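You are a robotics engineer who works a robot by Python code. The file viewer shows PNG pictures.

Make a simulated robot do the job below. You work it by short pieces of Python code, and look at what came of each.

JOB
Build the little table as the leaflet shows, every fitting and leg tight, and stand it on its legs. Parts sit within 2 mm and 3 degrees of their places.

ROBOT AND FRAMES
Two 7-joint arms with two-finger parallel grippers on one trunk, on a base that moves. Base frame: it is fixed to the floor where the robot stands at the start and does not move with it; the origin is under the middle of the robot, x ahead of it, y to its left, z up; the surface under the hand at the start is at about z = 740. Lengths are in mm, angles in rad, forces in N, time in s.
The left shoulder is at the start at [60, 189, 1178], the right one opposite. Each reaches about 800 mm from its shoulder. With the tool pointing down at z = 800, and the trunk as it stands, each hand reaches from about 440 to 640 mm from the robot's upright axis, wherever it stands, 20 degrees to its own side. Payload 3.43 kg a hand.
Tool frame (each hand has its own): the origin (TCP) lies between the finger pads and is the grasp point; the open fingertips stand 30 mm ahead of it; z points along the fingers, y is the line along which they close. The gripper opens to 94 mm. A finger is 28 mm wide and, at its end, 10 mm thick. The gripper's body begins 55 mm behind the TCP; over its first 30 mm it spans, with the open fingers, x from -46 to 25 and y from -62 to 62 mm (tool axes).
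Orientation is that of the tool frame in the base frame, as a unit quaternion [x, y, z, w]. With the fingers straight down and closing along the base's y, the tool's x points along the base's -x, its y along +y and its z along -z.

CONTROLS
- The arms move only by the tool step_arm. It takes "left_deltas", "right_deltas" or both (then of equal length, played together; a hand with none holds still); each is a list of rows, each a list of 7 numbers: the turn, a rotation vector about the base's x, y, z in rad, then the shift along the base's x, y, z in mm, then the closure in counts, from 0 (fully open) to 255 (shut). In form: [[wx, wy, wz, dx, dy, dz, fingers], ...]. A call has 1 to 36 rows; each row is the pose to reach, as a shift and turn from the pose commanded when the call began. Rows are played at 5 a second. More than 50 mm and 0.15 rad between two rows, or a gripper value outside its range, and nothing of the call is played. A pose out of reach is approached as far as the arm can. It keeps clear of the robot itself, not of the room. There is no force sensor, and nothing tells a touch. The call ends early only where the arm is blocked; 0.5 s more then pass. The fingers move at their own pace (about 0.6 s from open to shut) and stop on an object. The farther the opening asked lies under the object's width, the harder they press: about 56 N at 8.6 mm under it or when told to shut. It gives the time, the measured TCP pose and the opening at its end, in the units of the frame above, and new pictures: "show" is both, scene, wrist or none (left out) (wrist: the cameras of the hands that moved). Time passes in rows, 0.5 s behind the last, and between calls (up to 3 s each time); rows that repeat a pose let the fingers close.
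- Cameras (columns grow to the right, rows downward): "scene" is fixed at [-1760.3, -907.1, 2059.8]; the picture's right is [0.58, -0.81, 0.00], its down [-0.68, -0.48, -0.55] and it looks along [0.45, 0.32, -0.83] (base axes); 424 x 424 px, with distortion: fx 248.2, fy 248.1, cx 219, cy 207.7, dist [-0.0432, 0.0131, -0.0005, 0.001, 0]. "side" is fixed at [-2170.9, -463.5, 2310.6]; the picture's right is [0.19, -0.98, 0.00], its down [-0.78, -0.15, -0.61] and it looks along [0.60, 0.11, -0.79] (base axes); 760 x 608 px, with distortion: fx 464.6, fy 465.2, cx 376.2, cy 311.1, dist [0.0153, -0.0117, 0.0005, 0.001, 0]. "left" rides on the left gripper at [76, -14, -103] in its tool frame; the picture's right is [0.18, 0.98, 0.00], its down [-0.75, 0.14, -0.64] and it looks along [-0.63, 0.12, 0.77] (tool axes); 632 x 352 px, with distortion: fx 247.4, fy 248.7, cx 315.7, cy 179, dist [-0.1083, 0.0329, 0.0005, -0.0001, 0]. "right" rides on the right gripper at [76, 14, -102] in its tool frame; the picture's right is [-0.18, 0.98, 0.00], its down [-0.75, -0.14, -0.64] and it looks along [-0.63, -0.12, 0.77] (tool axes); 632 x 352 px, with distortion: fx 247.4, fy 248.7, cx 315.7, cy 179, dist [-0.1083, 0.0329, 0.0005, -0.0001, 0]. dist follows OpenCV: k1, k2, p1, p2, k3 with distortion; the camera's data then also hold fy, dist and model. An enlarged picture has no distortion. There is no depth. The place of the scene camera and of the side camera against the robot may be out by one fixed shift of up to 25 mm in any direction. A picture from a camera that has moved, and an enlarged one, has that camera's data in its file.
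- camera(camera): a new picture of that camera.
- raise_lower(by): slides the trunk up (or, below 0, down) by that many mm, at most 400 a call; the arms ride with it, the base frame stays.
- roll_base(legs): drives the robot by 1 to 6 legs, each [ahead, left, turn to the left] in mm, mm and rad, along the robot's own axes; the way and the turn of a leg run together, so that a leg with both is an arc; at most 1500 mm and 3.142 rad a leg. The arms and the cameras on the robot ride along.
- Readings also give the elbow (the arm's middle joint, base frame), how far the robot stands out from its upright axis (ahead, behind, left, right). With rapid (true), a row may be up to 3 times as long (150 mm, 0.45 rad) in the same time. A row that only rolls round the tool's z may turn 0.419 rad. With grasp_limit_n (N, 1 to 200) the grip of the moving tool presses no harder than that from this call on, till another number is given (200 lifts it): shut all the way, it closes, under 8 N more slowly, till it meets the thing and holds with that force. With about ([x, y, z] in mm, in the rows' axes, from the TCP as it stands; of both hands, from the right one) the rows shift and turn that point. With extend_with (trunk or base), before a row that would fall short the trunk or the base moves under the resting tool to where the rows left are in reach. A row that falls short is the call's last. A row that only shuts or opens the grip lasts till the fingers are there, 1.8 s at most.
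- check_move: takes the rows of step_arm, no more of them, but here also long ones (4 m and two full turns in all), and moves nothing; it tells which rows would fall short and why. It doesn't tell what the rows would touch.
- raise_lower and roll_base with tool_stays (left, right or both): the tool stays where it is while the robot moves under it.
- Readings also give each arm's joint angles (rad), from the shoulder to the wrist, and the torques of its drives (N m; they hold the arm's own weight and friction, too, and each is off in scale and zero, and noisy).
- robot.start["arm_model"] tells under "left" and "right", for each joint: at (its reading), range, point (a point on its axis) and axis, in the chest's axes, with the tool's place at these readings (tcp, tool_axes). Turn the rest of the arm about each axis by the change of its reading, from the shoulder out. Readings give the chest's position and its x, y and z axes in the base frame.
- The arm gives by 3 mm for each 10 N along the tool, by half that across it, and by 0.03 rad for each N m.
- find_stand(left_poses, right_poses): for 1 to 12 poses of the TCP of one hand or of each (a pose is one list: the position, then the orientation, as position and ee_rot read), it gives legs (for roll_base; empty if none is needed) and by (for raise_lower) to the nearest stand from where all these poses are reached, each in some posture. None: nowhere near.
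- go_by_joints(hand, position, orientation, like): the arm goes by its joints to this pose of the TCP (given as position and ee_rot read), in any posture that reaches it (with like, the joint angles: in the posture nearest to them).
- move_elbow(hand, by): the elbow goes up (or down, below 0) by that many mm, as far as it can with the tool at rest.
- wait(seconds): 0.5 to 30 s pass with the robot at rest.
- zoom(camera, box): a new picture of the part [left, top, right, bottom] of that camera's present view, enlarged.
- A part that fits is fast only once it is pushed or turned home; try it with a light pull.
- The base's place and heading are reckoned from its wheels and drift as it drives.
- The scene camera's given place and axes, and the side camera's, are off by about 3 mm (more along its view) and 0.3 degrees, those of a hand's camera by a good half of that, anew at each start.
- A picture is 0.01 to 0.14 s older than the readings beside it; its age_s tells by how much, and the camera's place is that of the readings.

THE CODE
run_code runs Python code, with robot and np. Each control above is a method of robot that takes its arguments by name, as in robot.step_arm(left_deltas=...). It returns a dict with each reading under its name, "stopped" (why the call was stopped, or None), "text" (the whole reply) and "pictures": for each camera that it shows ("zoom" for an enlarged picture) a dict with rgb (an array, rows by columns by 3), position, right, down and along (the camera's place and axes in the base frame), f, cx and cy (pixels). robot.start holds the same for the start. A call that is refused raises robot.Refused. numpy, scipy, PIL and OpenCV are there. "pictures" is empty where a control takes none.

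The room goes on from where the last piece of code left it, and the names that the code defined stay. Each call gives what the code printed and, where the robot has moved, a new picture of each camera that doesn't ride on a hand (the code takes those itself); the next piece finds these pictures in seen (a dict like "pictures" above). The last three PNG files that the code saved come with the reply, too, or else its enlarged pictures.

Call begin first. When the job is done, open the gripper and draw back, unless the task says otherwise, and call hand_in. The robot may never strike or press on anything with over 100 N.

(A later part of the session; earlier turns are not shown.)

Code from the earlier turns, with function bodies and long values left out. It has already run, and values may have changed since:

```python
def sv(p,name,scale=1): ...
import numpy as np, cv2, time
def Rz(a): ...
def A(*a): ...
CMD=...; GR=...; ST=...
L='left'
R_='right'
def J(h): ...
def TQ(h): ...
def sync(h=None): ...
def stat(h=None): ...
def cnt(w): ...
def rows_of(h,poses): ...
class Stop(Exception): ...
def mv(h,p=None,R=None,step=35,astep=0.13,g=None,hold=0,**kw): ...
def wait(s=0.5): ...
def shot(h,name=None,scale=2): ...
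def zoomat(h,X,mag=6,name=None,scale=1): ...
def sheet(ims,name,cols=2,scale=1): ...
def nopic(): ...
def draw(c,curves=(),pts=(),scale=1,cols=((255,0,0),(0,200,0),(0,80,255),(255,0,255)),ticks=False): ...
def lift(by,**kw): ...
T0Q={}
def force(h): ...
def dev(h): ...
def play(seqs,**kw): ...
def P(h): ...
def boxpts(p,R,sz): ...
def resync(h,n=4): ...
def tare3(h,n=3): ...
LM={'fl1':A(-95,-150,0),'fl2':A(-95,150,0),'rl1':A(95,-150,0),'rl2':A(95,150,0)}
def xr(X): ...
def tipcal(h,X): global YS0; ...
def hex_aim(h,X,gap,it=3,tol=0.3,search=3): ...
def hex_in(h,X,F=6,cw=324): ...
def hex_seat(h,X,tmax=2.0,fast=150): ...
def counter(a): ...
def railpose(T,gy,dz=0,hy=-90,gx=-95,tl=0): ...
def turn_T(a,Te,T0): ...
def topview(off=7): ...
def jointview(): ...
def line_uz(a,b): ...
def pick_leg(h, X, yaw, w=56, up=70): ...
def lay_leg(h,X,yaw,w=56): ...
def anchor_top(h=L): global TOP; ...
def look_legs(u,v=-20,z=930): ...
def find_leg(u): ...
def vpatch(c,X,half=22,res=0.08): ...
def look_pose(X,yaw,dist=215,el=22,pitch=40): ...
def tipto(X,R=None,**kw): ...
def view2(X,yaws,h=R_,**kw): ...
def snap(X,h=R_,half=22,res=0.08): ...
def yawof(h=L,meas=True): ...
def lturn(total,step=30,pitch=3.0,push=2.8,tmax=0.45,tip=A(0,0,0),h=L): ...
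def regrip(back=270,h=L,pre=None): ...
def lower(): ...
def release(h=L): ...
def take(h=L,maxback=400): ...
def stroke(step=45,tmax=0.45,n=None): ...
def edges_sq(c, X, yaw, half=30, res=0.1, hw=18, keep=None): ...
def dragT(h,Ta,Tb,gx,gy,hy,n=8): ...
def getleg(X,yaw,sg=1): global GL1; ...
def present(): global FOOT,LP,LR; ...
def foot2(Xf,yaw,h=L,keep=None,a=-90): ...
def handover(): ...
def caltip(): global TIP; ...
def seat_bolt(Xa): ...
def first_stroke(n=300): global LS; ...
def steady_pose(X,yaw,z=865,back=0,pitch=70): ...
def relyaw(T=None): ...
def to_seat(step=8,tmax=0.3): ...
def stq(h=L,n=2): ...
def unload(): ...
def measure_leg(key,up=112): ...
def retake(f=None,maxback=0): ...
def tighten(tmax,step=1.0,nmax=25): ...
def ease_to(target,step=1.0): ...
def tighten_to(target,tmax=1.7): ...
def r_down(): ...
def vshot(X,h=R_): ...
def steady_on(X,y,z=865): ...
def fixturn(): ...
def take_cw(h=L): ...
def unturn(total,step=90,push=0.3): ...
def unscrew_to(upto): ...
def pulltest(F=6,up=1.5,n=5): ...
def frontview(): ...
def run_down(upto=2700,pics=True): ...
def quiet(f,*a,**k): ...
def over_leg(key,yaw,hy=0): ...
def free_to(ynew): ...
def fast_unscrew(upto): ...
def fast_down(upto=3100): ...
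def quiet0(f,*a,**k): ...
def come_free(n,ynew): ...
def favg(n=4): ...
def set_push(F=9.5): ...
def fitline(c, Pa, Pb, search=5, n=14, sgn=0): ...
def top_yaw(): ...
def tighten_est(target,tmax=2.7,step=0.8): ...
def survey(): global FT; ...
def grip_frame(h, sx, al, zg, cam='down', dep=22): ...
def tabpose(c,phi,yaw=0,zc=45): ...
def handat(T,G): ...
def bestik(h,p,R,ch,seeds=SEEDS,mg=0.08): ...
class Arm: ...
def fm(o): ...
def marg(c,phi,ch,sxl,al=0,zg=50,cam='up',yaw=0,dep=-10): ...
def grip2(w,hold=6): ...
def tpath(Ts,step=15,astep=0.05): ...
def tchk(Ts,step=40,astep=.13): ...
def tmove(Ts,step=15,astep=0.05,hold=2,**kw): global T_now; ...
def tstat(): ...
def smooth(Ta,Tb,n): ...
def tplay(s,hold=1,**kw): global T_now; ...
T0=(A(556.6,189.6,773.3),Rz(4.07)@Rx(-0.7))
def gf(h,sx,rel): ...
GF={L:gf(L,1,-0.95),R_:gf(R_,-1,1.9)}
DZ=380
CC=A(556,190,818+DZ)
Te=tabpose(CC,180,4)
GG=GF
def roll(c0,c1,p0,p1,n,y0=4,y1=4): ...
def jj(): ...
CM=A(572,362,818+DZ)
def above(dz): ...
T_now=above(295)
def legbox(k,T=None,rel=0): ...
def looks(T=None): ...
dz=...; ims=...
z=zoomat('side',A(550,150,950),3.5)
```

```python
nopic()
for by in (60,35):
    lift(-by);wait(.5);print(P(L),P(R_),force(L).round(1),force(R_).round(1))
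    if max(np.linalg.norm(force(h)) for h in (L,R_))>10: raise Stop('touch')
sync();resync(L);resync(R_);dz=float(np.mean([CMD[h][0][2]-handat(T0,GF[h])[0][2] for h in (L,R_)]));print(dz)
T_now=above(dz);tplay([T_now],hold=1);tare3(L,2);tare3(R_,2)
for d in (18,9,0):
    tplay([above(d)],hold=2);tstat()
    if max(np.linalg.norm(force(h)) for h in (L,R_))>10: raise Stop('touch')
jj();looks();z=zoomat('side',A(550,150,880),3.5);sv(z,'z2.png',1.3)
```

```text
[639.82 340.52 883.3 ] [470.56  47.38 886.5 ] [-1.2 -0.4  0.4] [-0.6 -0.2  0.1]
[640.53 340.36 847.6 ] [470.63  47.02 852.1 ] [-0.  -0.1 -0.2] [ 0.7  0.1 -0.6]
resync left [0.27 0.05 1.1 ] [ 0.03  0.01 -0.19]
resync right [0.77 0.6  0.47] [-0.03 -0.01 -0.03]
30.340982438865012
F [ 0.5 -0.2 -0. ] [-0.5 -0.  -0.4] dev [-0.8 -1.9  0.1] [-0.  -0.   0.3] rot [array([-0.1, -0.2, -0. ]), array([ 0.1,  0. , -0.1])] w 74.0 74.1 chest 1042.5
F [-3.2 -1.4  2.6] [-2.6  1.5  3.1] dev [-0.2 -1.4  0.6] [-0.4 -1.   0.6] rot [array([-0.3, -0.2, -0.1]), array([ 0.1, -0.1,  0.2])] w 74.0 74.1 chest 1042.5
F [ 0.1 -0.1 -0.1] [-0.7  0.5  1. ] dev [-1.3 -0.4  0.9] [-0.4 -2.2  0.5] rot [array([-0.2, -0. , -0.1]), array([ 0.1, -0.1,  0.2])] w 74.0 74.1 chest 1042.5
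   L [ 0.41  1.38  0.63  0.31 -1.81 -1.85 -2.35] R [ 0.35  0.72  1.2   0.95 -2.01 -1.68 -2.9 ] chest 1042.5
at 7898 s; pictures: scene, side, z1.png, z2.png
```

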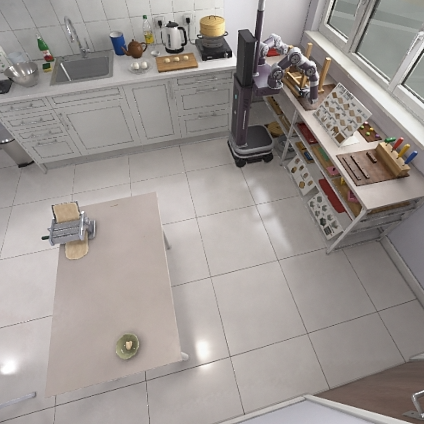

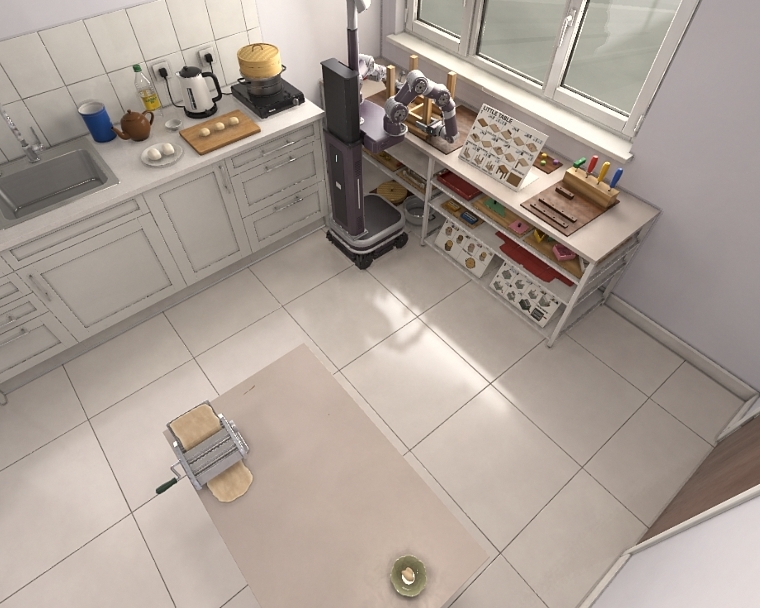

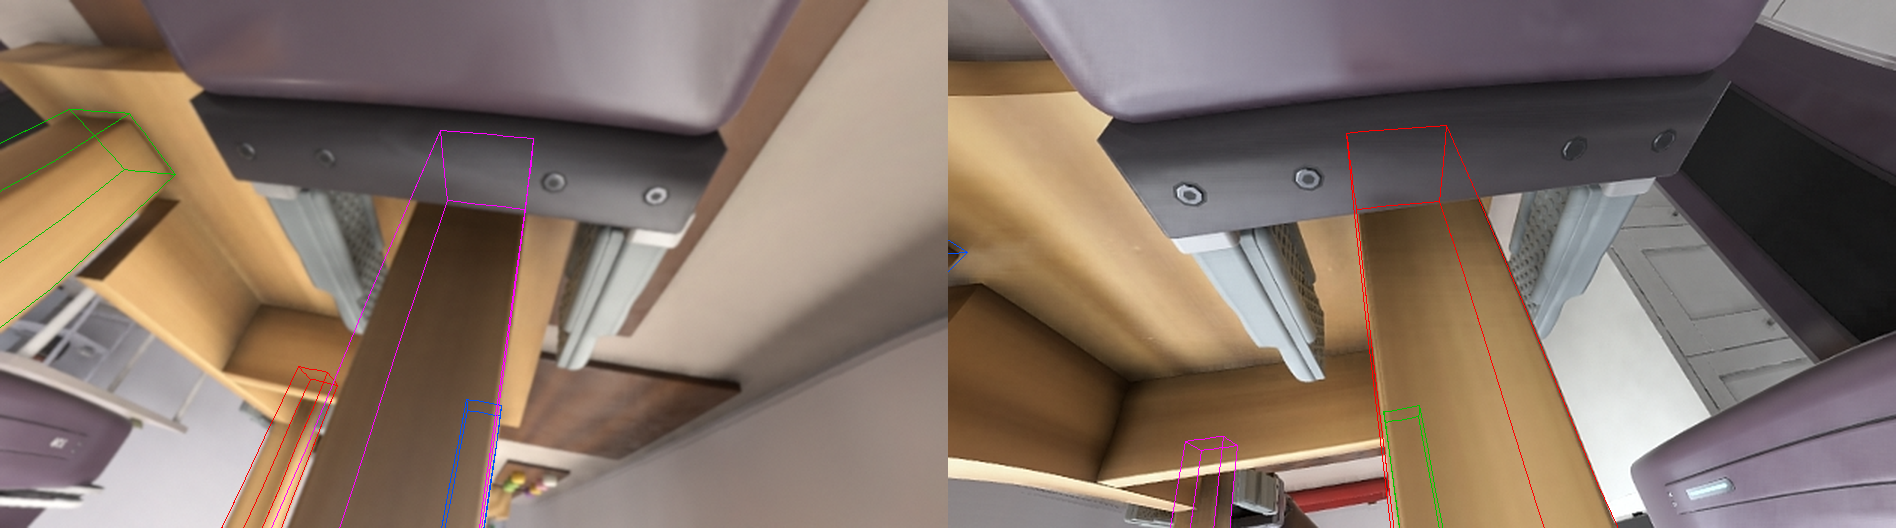

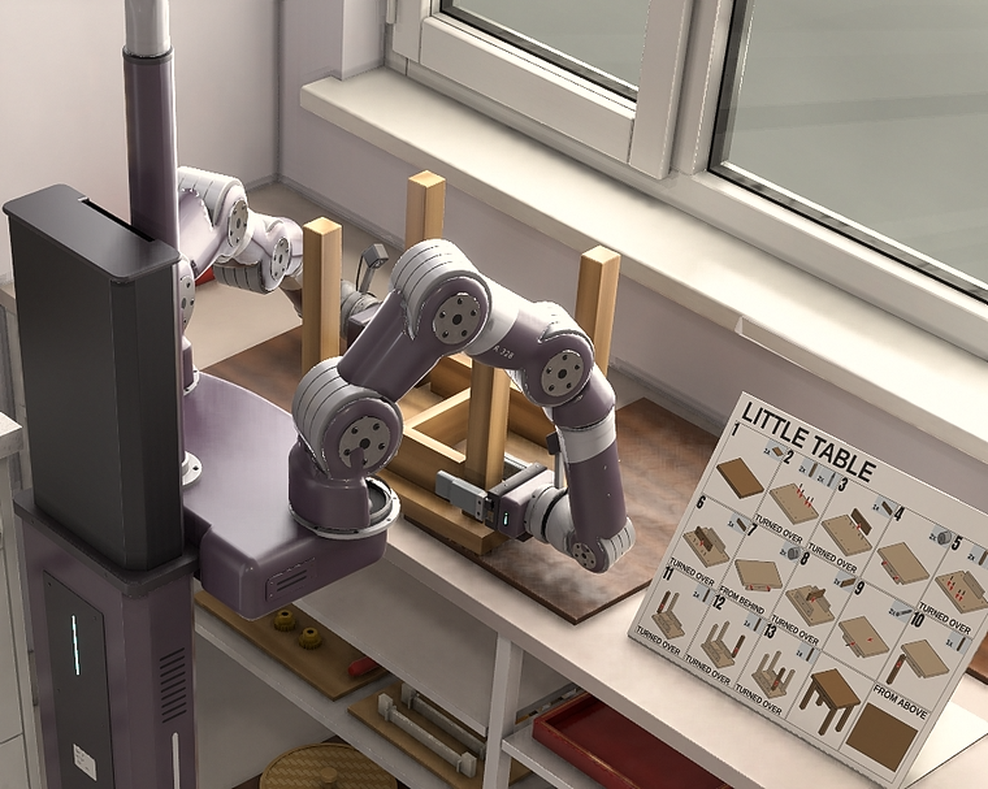

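```python
nopic()
play({h:[(*CMD[h],cnt(0))]*7 for h in (L,R_)},grasp_limit_n=200);tstat()
C1=T0[0]+T0[1]@A(0,0,45)+A(0,0,36)
s=[tabpose(C1,0,4)]+roll(C1,C1,0,180,6)+[tabpose(A(572,362,C1[2]),180,4)]
for k in (4,len(s)):
    try: print(robot.check_move(**{h+'_deltas':rows_of(h,[(*handat(T,GG[h]),GR[h]) for T in s[:k]]) for h in (L,R_)})['text'])
    except Exception as e: print(e)
a0=shot(L);b0=shot(R_)
tplay(smooth(T0,(T0[0]+A(0,0,18),T0[1]),8),hold=2,dev=16);tstat()
for k in range(5): wait(0.5);tstat()
a1=shot(L);b1=shot(R_)
tplay(smooth(T_now,(T0[0]+A(0,0,1),T0[1]),8),hold=2,dev=16);tstat()
sheet([a0,b0,a1,b1],'z1.png',2,1.5)
```

```text
F [-5.7 -1.9  2.6] [ 4.   1.6 -4.5] dev [-1.3 -0.8  1.2] [-1.1 -1.2  1. ] rot [array([-0.1, -0.1,  0.2]), array([-0. ,  0.1, -0. ])] w 40.2 40.0 chest 1042.5
every row is in reach
left hand would fall short: row 7, 8 (row 7: joint 3, 7 at its end (1 is at the shoulder); short by 25.0 mm and 2.862 rad; another posture of the arm reaches the last pose; with extend_with the robot looks for a place from which the rows are in reach)
right hand would fall short: row 7, 8 (row 7: joint 4, 7 at its end (1 is at the shoulder); short by 20.0 mm and 2.269 rad; another posture of the arm reaches the last pose; with extend_with the robot looks for a place from which the rows are in reach)
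F [-3.6 -1.8 26.2] [ -1.3  -1.2 -10.6] dev [-1.3  1.  -2.8] [ 1.   1.  -0.6] rot [array([ 0.4, -0.2,  0.2]), array([ 0. ,  0. , -0.1])] w 40.1 40.0 chest 1043.1
F [-5.3 -2.6 27.2] [ -1.4  -1.4 -11.3] dev [-1.2  0.9 -2.8] [ 1.   1.  -0.6] rot [array([ 0.2, -0.1,  0.3]), array([-0.1, -0. , -0. ])] w 40.1 40.0 chest 1043.0
F [-5.8 -3.4 27.7] [ -1.5  -1.2 -10.7] dev [-1.2  0.9 -2.8] [ 0.9  0.9 -0.6] rot [array([ 0.3, -0.1,  0.3]), array([0.1, 0. , 0.1])] w 40.1 40.0 chest 1042.9
F [-6.2 -3.3 27.9] [ -1.3  -1.8 -11.4] dev [-1.2  0.9 -2.7] [ 0.9  0.9 -0.6] rot [array([ 0.2, -0.1,  0.1]), array([-0. , -0. , -0.1])] w 40.1 40.0 chest 1042.9
F [-6.3 -3.4 27.9] [ -1.2  -2.4 -10.7] dev [-1.2  0.9 -2.7] [ 0.9  0.9 -0.6] rot [array([ 0.4, -0.1,  0.2]), array([-0. , -0. , -0.1])] w 40.1 40.0 chest 1042.9
F [-4.9 -2.6 27.2] [ -0.2  -2.1 -11.6] dev [-1.3  0.9 -2.7] [ 0.9  0.9 -0.6] rot [array([ 0.3, -0.1,  0. ]), array([ 0. ,  0. , -0.1])] w 40.1 40.0 chest 1042.9
F [-1.9 -2.3  2.5] [ -2.   -6.3 -45.5] dev [-0.5  2.6  3. ] [ 1.3  1.1 11.3] rot [array([-1.5, -0.1,  0.3]), array([-0.8, -0.3,  0.2])] w 40.1 40.0 chest 1043.1
at 7906 s; pictures: scene, side, z1.png
```

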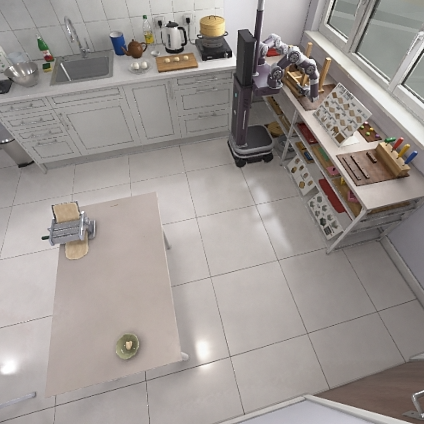

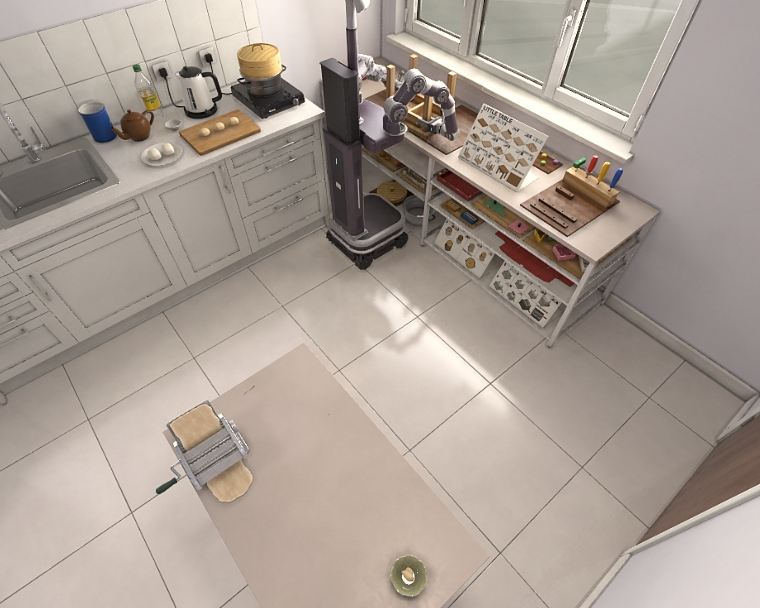

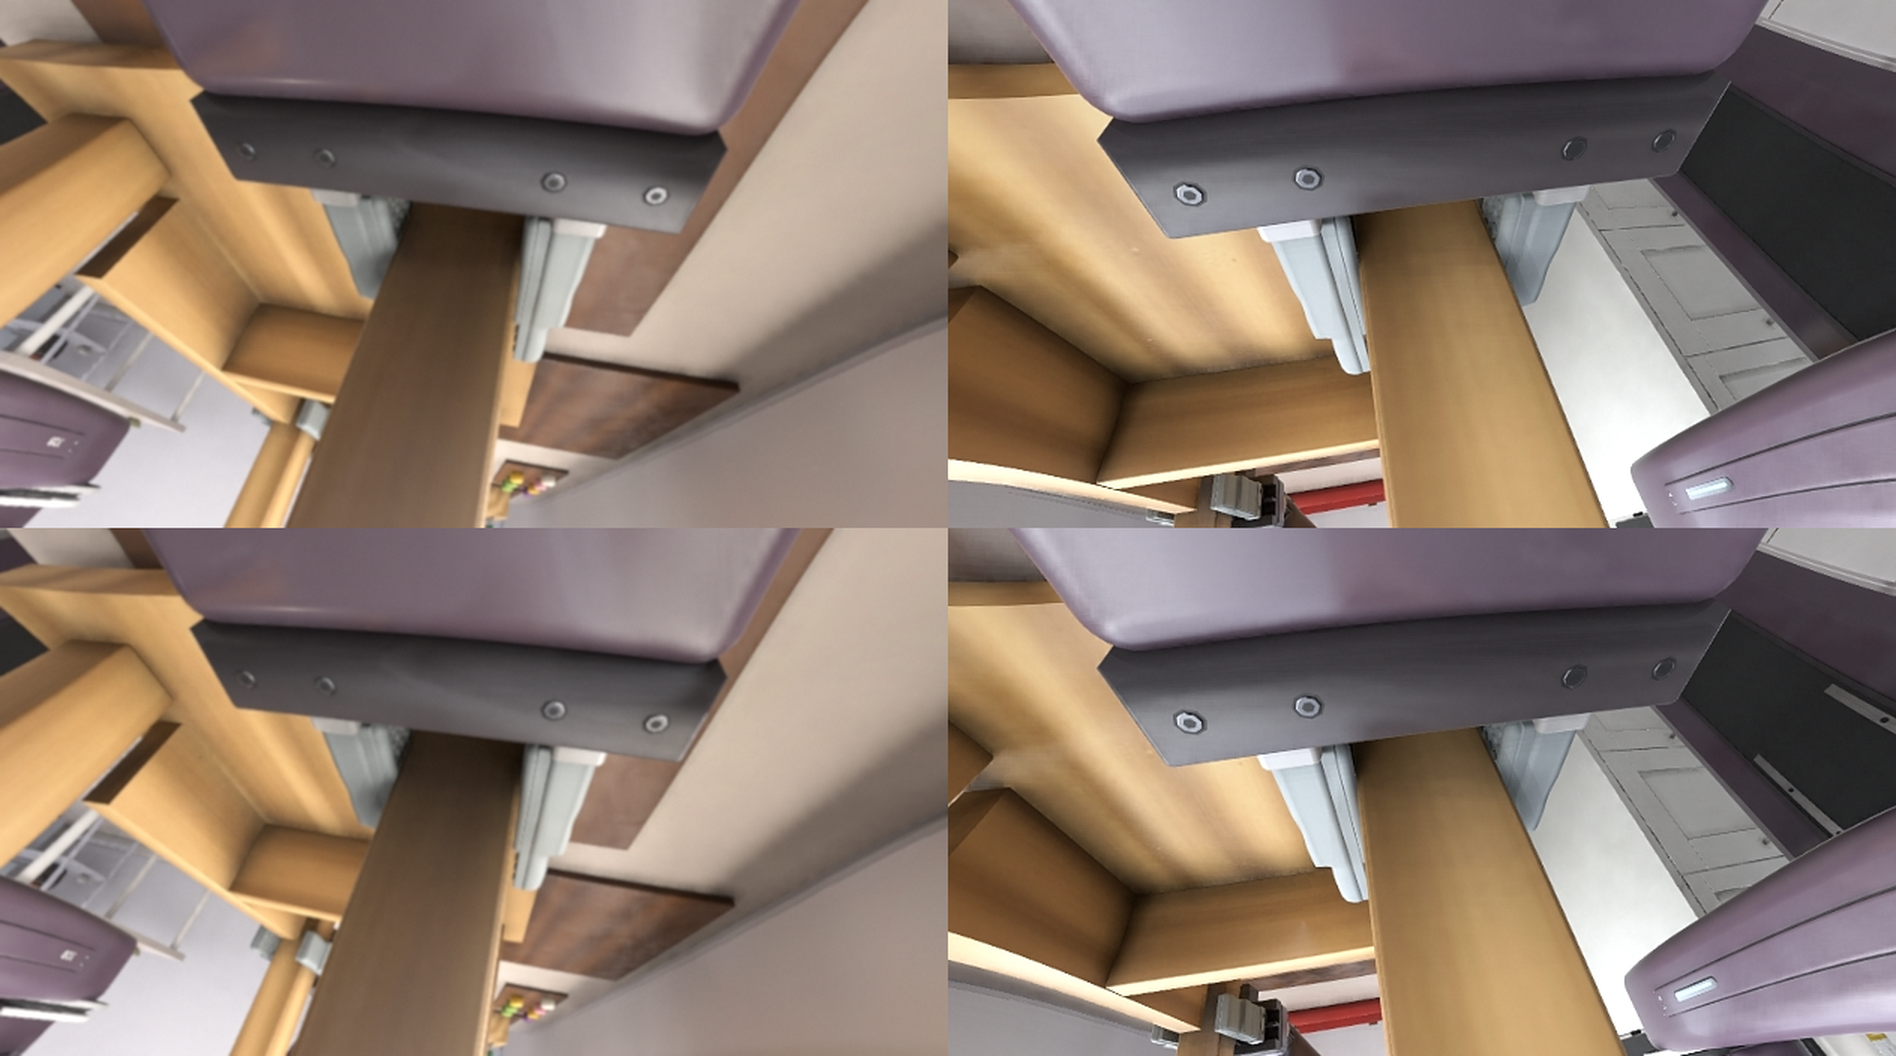

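```python
nopic()
mv(R_,CMD[R_][0]+A(0,0,10),step=4,hold=2);tstat()
mv(L,CMD[L][0]+A(0,0,1),step=4,hold=2);tstat()
def slipmark(h):
    return zoomat(h,T0[0]+T0[1]@(A(95,-115,30) if h==R_ else A(-95,115,30)),3)
print(TQ(R_)-T0Q[R_],TQ(L)-T0Q[L]);print(ST['right_grip_width'],GR)
r=wait(0.5);print(r['text'][:2500])
```

```text
F [-0.3 -3.3  4.5] [-5.4 -3.9 -3.1] dev [-0.4  2.1  3. ] [1.1 1.  1.3] rot [array([-1.5, -0.1, -0. ]), array([-0.8, -0.3,  0.1])] w 40.1 40.0 chest 1043.8
F [ 1.9 -3.1 10.9] [-4.8 -3.8 -3.4] dev [-0.3  2.   2. ] [1.1 0.9 1.3] rot [array([-1.5, -0.1,  0.1]), array([-0.7, -0.3, -0. ])] w 40.1 40.0 chest 1044.6
[ 1.15  1.5   2.01  0.8  -0.82  0.5   0.11] [-1.07 -5.16 -3.08 -1.67  1.86 -0.79 -0.08]
40.0 {'left': 255.0, 'right': 255.0}
clock: 7908.7
left_position: [691.3, -204.1, 822.6]
left_ee_rot: [0.289, -0.63, 0.301, 0.655]
left_grip_width: 40.1
left_joint angles: [0.417, 1.372, 0.634, 0.314, -1.798, -1.861, -2.349]
left_joint torques: [-0.69, -24.15, -9.98, -5.89, 2.93, -1.78, -0.11]
left_elbow: [614.2, 25.6, 978.0]
right_position: [366.1, -298.7, 834.3]
right_ee_rot: [0.643, 0.315, 0.628, -0.305]
right_grip_width: 40.0
right_joint angles: [0.347, 0.651, 1.216, 0.993, -2.009, -1.669, -2.894]
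right_joint torques: [0.82, -10.32, -4.57, -0.7, -0.48, -0.74, 0.09]
right_elbow: [190.6, -361.1, 1088.5]
trunk travel left (down, up): [-614.0, 376.0]
robot x, y, heading: [171.6, 29.7, -0.765]
stands out: [582.0, 251.0, 438.0, 345.0]
chest position: [174.6, 28.3, 1044.7]
chest axes: [[0.7217, -0.6922, -0.0029], [0.6922, 0.7217, -0.0017], [0.0033, -0.0008, 1.0]]
at 7909 s; pictures: scene, side
```

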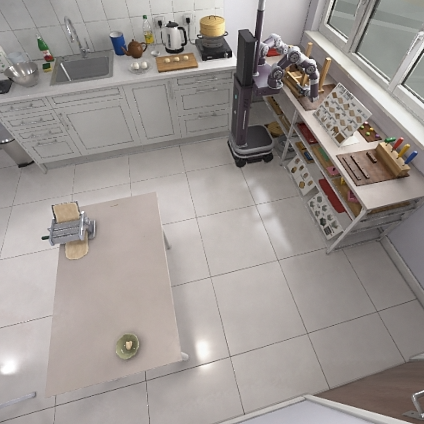

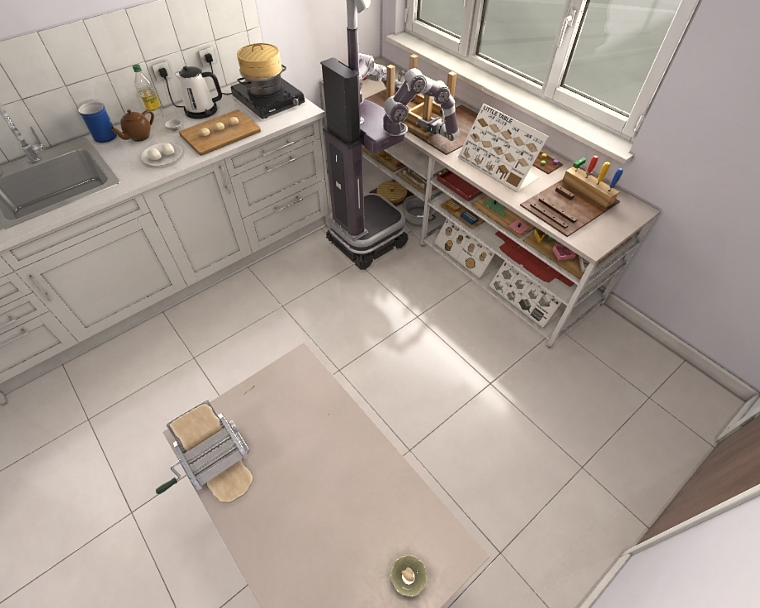

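```python
nopic()
import inspect
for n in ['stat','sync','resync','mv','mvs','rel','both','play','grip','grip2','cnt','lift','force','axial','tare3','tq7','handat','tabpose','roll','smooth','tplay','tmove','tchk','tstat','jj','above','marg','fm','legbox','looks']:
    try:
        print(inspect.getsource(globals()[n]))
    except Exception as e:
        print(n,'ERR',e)
print(GF); print(GG); print(T_now); print(T0); print(CMD)
```

```text
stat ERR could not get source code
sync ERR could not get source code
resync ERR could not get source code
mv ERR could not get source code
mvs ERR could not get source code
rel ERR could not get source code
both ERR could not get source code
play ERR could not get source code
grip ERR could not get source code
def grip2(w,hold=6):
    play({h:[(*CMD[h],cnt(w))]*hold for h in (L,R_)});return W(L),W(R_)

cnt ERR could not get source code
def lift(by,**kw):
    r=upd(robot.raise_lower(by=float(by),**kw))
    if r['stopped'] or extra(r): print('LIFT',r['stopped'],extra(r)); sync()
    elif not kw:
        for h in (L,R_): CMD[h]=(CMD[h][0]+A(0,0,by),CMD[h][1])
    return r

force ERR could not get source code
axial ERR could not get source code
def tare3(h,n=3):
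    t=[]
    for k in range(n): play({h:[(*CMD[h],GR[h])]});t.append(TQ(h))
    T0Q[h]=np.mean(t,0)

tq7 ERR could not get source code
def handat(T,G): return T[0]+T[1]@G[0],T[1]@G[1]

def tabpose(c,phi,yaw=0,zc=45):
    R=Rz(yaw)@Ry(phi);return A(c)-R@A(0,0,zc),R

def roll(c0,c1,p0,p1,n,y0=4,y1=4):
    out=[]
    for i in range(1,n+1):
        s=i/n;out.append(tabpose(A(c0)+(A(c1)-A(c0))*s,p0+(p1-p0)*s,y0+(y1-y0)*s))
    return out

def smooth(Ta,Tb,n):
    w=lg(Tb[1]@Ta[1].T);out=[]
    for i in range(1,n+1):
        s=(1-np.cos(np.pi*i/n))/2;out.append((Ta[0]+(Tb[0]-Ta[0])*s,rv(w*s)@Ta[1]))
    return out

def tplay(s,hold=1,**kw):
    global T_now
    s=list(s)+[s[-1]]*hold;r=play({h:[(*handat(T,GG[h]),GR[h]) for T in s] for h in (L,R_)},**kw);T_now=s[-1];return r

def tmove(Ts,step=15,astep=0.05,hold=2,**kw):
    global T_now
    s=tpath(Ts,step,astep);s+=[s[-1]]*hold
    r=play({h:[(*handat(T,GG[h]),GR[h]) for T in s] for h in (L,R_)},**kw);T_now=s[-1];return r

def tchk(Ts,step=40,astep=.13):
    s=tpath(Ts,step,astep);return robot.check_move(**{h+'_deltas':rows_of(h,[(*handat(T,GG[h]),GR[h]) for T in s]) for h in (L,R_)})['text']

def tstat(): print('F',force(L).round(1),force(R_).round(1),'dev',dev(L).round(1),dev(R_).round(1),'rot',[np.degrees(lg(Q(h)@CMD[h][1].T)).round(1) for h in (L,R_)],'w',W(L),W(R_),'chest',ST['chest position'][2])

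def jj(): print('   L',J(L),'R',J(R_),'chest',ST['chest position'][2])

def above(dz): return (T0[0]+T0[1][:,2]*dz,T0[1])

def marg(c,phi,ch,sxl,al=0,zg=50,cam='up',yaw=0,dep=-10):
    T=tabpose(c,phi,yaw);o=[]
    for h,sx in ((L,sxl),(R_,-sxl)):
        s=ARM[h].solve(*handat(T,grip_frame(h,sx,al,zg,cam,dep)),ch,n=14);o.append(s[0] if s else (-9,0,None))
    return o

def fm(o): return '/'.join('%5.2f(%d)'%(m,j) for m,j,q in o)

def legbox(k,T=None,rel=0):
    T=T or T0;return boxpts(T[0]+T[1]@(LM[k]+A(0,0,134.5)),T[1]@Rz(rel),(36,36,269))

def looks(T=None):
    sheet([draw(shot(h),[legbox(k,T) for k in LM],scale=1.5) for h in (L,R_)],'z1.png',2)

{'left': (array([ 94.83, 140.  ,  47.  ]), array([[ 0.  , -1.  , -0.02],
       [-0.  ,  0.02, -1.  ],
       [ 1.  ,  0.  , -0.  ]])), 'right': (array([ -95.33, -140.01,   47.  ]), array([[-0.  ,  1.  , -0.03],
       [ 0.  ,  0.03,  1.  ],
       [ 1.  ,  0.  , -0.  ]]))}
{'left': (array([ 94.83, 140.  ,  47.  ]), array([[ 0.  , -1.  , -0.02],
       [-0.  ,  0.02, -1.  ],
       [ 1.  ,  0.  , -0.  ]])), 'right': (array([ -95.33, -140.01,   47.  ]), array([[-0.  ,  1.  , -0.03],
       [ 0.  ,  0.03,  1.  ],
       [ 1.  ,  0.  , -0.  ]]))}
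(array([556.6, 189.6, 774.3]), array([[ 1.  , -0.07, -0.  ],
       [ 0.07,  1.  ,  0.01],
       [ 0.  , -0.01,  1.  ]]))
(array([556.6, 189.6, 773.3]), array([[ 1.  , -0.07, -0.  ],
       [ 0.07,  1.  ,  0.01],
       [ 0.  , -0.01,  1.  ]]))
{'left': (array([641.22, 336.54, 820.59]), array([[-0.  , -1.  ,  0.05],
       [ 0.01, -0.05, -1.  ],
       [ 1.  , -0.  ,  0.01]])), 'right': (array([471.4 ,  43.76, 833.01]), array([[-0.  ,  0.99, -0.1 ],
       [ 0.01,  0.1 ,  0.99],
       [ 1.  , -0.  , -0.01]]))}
at 7909 s; pictures: none, as the robot has not moved
```

```python
nopic()
import os
print(os.getcwd(), os.listdir('.'))
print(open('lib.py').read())
```

```text
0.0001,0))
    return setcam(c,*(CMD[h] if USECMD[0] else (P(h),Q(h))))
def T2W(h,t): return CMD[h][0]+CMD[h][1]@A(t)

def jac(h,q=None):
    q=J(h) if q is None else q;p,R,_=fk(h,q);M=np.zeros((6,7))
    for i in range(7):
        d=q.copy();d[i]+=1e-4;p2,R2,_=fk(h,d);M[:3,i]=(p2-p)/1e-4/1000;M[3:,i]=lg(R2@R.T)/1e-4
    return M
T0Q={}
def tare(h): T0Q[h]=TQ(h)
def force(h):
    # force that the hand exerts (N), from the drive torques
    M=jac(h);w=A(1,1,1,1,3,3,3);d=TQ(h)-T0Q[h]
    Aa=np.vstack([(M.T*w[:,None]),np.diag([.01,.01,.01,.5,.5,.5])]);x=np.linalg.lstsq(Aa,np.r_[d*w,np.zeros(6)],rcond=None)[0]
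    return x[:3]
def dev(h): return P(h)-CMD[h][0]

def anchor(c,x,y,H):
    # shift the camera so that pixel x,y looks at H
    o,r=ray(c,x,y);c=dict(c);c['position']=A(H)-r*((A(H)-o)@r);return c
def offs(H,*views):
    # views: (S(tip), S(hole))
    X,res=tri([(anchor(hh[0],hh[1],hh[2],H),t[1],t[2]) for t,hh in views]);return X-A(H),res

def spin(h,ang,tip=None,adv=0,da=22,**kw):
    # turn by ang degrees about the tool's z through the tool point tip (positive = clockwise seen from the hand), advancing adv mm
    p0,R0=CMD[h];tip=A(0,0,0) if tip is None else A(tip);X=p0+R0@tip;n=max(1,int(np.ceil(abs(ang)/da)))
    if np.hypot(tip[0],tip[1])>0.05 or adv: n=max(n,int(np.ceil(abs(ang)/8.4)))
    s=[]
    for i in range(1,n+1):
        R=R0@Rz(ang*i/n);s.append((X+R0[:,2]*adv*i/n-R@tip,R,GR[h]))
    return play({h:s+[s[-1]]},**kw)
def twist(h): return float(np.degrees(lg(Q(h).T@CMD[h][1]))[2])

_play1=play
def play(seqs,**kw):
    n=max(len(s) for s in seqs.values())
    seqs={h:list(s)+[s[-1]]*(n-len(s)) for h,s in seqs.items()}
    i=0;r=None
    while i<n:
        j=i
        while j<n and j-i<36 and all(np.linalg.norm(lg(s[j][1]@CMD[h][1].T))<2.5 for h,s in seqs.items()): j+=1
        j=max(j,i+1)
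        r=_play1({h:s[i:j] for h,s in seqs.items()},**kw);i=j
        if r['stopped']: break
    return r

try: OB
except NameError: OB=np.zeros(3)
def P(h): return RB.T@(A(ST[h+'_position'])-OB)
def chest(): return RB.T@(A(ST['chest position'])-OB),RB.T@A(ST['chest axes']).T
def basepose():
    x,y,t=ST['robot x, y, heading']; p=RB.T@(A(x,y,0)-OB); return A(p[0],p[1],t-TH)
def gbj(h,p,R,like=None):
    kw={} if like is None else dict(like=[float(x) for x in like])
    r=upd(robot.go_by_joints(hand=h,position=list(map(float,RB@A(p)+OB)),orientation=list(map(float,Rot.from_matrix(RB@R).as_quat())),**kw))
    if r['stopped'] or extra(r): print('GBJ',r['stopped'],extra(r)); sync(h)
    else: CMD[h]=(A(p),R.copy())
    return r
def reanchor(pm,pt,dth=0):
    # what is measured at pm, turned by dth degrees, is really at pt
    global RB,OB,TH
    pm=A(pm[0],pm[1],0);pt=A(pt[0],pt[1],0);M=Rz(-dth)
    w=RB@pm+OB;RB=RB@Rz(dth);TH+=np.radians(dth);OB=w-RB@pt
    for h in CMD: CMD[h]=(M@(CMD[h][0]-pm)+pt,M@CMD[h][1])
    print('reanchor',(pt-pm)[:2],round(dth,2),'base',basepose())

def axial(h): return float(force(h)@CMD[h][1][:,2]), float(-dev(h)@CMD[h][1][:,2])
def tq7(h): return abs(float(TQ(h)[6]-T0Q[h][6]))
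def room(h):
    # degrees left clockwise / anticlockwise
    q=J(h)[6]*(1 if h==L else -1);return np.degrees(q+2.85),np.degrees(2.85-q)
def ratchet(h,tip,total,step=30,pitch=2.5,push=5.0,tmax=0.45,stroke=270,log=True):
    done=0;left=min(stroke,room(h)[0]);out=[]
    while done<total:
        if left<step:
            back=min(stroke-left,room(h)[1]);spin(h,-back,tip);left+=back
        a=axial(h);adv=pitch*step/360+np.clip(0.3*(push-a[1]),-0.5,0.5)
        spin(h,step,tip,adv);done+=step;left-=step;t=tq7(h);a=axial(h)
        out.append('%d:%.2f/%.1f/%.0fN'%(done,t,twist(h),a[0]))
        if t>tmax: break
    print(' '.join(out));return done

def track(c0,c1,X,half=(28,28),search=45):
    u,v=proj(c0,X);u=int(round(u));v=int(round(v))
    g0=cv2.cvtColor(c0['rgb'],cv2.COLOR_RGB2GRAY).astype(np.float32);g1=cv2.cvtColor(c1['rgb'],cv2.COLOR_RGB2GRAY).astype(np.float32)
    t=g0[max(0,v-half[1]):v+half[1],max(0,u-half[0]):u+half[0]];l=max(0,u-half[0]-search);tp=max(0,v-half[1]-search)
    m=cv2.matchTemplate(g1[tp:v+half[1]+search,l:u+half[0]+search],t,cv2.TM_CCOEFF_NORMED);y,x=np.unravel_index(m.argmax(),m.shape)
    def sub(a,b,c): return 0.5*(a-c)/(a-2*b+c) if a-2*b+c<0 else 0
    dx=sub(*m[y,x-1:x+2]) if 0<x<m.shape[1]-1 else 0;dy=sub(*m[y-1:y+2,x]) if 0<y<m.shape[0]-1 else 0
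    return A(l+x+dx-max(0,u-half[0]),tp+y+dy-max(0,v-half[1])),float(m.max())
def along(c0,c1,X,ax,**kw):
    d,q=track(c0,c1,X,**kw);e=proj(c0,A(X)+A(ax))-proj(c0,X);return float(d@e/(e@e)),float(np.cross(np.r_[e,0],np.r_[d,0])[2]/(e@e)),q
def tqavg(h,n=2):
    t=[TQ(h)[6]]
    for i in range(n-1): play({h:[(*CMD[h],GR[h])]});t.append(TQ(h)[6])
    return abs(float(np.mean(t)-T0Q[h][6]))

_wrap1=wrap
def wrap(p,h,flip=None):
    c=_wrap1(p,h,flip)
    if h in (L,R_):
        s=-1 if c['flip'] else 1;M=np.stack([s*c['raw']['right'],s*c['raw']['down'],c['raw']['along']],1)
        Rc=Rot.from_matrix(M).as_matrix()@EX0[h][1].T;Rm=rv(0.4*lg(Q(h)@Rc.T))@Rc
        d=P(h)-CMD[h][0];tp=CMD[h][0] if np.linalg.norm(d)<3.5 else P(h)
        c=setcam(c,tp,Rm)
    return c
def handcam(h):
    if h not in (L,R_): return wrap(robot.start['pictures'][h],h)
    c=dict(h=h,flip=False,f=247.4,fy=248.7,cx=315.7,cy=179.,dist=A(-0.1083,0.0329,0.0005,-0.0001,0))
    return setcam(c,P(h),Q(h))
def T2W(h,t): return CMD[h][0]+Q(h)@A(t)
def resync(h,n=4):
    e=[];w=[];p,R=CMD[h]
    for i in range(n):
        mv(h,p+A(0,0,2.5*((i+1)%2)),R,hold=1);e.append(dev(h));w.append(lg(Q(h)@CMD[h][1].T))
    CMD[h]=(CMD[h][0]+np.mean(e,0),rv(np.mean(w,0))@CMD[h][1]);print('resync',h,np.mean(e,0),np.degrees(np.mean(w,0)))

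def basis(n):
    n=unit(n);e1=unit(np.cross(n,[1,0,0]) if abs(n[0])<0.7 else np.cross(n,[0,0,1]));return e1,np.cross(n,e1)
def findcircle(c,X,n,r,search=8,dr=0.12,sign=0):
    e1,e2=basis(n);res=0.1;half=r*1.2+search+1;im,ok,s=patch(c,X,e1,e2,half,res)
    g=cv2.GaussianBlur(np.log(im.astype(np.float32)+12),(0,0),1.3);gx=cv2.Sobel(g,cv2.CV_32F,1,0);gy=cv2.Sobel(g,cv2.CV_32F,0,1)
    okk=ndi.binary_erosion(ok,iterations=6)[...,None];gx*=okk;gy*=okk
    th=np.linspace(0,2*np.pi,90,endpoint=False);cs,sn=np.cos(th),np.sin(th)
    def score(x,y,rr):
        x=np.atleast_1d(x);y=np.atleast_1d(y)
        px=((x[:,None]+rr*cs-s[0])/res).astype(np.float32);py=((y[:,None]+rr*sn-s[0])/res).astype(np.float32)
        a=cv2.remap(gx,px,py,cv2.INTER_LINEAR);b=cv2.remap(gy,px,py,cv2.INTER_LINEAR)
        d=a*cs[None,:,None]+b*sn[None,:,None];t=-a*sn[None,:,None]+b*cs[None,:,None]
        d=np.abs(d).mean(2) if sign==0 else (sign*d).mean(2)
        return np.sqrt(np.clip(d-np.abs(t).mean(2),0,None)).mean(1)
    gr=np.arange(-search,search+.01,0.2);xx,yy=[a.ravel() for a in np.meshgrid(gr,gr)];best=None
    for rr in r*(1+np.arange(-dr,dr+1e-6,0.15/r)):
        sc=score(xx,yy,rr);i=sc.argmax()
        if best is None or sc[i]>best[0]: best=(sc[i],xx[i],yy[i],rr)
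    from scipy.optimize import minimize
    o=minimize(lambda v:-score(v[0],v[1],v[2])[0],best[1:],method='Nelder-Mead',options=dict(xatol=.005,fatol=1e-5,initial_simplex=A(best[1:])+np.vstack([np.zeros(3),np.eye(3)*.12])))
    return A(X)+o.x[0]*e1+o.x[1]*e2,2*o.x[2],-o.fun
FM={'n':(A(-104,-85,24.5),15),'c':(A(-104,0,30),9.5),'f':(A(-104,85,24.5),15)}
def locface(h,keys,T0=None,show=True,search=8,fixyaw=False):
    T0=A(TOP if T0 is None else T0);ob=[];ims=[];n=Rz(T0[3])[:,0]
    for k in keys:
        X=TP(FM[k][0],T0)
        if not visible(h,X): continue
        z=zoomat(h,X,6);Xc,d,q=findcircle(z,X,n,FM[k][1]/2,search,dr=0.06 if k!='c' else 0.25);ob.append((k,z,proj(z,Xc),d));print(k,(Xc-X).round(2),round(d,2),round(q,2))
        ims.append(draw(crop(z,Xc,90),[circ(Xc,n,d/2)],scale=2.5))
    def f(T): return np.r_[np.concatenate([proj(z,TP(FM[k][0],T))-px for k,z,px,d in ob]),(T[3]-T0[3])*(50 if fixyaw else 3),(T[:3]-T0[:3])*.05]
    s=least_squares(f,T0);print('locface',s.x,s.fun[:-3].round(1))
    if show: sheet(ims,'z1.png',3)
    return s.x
at 7909 s; pictures: none, as the robot has not moved
```

```python
nopic()
s=open('lib.py').read(); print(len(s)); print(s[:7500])
```

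```text
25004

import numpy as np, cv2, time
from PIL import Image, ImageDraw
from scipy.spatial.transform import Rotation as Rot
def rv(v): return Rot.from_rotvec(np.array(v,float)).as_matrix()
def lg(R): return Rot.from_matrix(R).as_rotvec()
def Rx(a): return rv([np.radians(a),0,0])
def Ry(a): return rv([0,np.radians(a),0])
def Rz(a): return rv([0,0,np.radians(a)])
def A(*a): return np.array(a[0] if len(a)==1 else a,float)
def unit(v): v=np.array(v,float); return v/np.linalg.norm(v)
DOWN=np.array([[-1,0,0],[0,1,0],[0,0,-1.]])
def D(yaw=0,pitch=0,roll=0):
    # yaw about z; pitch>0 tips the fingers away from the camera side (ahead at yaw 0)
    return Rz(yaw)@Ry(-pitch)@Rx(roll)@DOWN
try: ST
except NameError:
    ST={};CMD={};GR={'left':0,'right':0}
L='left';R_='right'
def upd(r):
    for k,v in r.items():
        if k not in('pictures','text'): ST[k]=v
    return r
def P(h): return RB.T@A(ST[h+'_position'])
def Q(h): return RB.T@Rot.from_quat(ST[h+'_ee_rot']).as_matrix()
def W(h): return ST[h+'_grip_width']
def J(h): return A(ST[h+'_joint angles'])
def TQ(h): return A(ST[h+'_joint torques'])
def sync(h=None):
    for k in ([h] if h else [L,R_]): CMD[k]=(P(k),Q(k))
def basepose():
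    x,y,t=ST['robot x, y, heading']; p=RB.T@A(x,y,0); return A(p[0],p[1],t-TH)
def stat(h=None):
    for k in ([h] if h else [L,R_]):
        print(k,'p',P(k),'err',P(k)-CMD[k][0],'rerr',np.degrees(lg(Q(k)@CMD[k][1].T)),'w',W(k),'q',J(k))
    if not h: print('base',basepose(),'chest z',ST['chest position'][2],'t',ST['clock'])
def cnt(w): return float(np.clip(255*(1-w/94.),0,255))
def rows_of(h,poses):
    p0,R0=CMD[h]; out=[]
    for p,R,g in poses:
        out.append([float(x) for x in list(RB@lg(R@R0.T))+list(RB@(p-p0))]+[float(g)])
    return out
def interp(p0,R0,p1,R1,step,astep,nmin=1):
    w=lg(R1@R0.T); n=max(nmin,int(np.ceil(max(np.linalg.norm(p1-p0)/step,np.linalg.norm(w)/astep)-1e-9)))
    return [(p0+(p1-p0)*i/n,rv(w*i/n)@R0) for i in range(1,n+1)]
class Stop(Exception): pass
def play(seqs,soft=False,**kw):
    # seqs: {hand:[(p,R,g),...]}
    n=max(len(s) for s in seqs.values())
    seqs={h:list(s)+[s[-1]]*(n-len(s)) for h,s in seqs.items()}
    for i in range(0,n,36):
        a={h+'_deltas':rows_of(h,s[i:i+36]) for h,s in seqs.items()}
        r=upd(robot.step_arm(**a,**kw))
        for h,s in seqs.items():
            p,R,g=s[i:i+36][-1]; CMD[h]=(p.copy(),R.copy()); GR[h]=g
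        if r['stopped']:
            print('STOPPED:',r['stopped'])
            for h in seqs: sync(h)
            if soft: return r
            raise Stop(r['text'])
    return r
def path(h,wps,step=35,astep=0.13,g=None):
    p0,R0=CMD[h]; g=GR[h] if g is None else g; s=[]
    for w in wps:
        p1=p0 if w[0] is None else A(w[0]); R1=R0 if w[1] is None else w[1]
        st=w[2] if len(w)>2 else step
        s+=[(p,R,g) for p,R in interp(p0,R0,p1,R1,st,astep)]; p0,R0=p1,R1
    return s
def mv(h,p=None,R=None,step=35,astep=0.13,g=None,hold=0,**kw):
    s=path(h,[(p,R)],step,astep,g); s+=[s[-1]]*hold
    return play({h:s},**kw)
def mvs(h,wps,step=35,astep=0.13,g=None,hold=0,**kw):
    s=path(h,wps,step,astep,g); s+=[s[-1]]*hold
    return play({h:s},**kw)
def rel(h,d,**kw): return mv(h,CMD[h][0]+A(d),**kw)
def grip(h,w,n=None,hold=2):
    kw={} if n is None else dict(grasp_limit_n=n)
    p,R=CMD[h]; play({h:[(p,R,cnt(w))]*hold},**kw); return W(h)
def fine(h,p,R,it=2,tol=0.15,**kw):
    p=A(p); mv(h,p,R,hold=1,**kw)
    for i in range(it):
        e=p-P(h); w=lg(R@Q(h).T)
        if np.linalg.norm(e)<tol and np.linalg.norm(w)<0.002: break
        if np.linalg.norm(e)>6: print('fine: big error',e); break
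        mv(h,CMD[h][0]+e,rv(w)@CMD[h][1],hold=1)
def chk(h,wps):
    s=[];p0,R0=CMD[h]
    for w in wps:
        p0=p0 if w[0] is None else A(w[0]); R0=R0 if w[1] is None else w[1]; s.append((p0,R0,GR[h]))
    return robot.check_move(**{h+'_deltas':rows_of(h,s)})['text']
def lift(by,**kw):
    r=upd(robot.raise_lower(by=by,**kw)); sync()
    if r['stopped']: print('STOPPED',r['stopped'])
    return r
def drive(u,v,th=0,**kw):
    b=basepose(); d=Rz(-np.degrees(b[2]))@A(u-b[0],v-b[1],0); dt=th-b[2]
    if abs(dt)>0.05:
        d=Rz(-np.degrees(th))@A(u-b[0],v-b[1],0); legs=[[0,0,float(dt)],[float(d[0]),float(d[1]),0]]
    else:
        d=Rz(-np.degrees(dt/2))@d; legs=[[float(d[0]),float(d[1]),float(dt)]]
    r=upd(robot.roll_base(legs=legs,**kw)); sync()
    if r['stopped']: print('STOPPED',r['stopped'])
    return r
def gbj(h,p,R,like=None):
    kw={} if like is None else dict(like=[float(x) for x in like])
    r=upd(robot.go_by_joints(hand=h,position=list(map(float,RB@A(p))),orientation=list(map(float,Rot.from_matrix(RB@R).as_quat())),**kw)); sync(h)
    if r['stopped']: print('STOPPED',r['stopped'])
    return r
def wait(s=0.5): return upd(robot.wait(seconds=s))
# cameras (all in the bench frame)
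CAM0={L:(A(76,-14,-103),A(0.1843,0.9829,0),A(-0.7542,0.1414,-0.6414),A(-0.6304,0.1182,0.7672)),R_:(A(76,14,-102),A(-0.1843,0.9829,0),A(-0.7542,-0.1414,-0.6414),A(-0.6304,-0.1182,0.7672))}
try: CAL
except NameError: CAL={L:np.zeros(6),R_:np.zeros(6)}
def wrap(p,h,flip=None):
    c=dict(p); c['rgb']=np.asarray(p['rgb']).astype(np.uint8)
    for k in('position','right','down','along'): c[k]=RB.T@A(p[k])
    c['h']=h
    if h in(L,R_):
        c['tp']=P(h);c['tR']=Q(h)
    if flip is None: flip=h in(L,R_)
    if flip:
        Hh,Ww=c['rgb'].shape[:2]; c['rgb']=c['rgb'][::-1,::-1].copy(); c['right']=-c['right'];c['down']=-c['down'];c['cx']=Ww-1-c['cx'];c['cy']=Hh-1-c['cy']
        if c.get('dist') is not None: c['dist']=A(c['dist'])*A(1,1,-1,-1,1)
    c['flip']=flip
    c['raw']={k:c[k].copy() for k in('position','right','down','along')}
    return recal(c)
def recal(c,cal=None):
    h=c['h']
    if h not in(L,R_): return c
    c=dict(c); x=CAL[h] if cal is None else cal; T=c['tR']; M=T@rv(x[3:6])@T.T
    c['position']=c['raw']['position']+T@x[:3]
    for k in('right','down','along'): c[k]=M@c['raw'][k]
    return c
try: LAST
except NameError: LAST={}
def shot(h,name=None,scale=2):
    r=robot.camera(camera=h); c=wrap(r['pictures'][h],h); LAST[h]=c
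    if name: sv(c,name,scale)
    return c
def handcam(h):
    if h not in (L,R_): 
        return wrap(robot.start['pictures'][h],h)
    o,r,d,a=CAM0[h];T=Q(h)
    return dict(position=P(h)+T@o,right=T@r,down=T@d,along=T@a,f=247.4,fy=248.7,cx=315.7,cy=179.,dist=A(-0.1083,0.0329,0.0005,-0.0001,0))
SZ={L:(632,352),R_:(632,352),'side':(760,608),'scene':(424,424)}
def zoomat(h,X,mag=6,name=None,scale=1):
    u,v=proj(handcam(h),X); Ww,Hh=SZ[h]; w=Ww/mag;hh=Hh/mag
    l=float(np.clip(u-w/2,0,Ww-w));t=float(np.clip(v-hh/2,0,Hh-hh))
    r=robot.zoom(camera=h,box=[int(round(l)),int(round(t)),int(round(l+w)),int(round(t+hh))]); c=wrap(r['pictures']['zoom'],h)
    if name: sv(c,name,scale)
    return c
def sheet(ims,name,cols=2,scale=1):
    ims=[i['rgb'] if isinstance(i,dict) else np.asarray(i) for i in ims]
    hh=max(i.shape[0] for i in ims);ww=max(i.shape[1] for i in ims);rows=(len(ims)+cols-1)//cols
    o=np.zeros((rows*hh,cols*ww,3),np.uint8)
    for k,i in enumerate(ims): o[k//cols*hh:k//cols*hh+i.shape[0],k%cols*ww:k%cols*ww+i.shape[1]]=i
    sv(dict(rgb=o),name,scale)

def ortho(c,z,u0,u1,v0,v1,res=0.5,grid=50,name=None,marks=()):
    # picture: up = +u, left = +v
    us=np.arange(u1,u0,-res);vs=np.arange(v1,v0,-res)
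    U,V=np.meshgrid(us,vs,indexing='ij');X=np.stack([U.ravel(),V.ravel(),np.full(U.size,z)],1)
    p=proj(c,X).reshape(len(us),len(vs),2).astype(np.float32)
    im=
at 7909 s; pictures: none, as the robot has not moved
```

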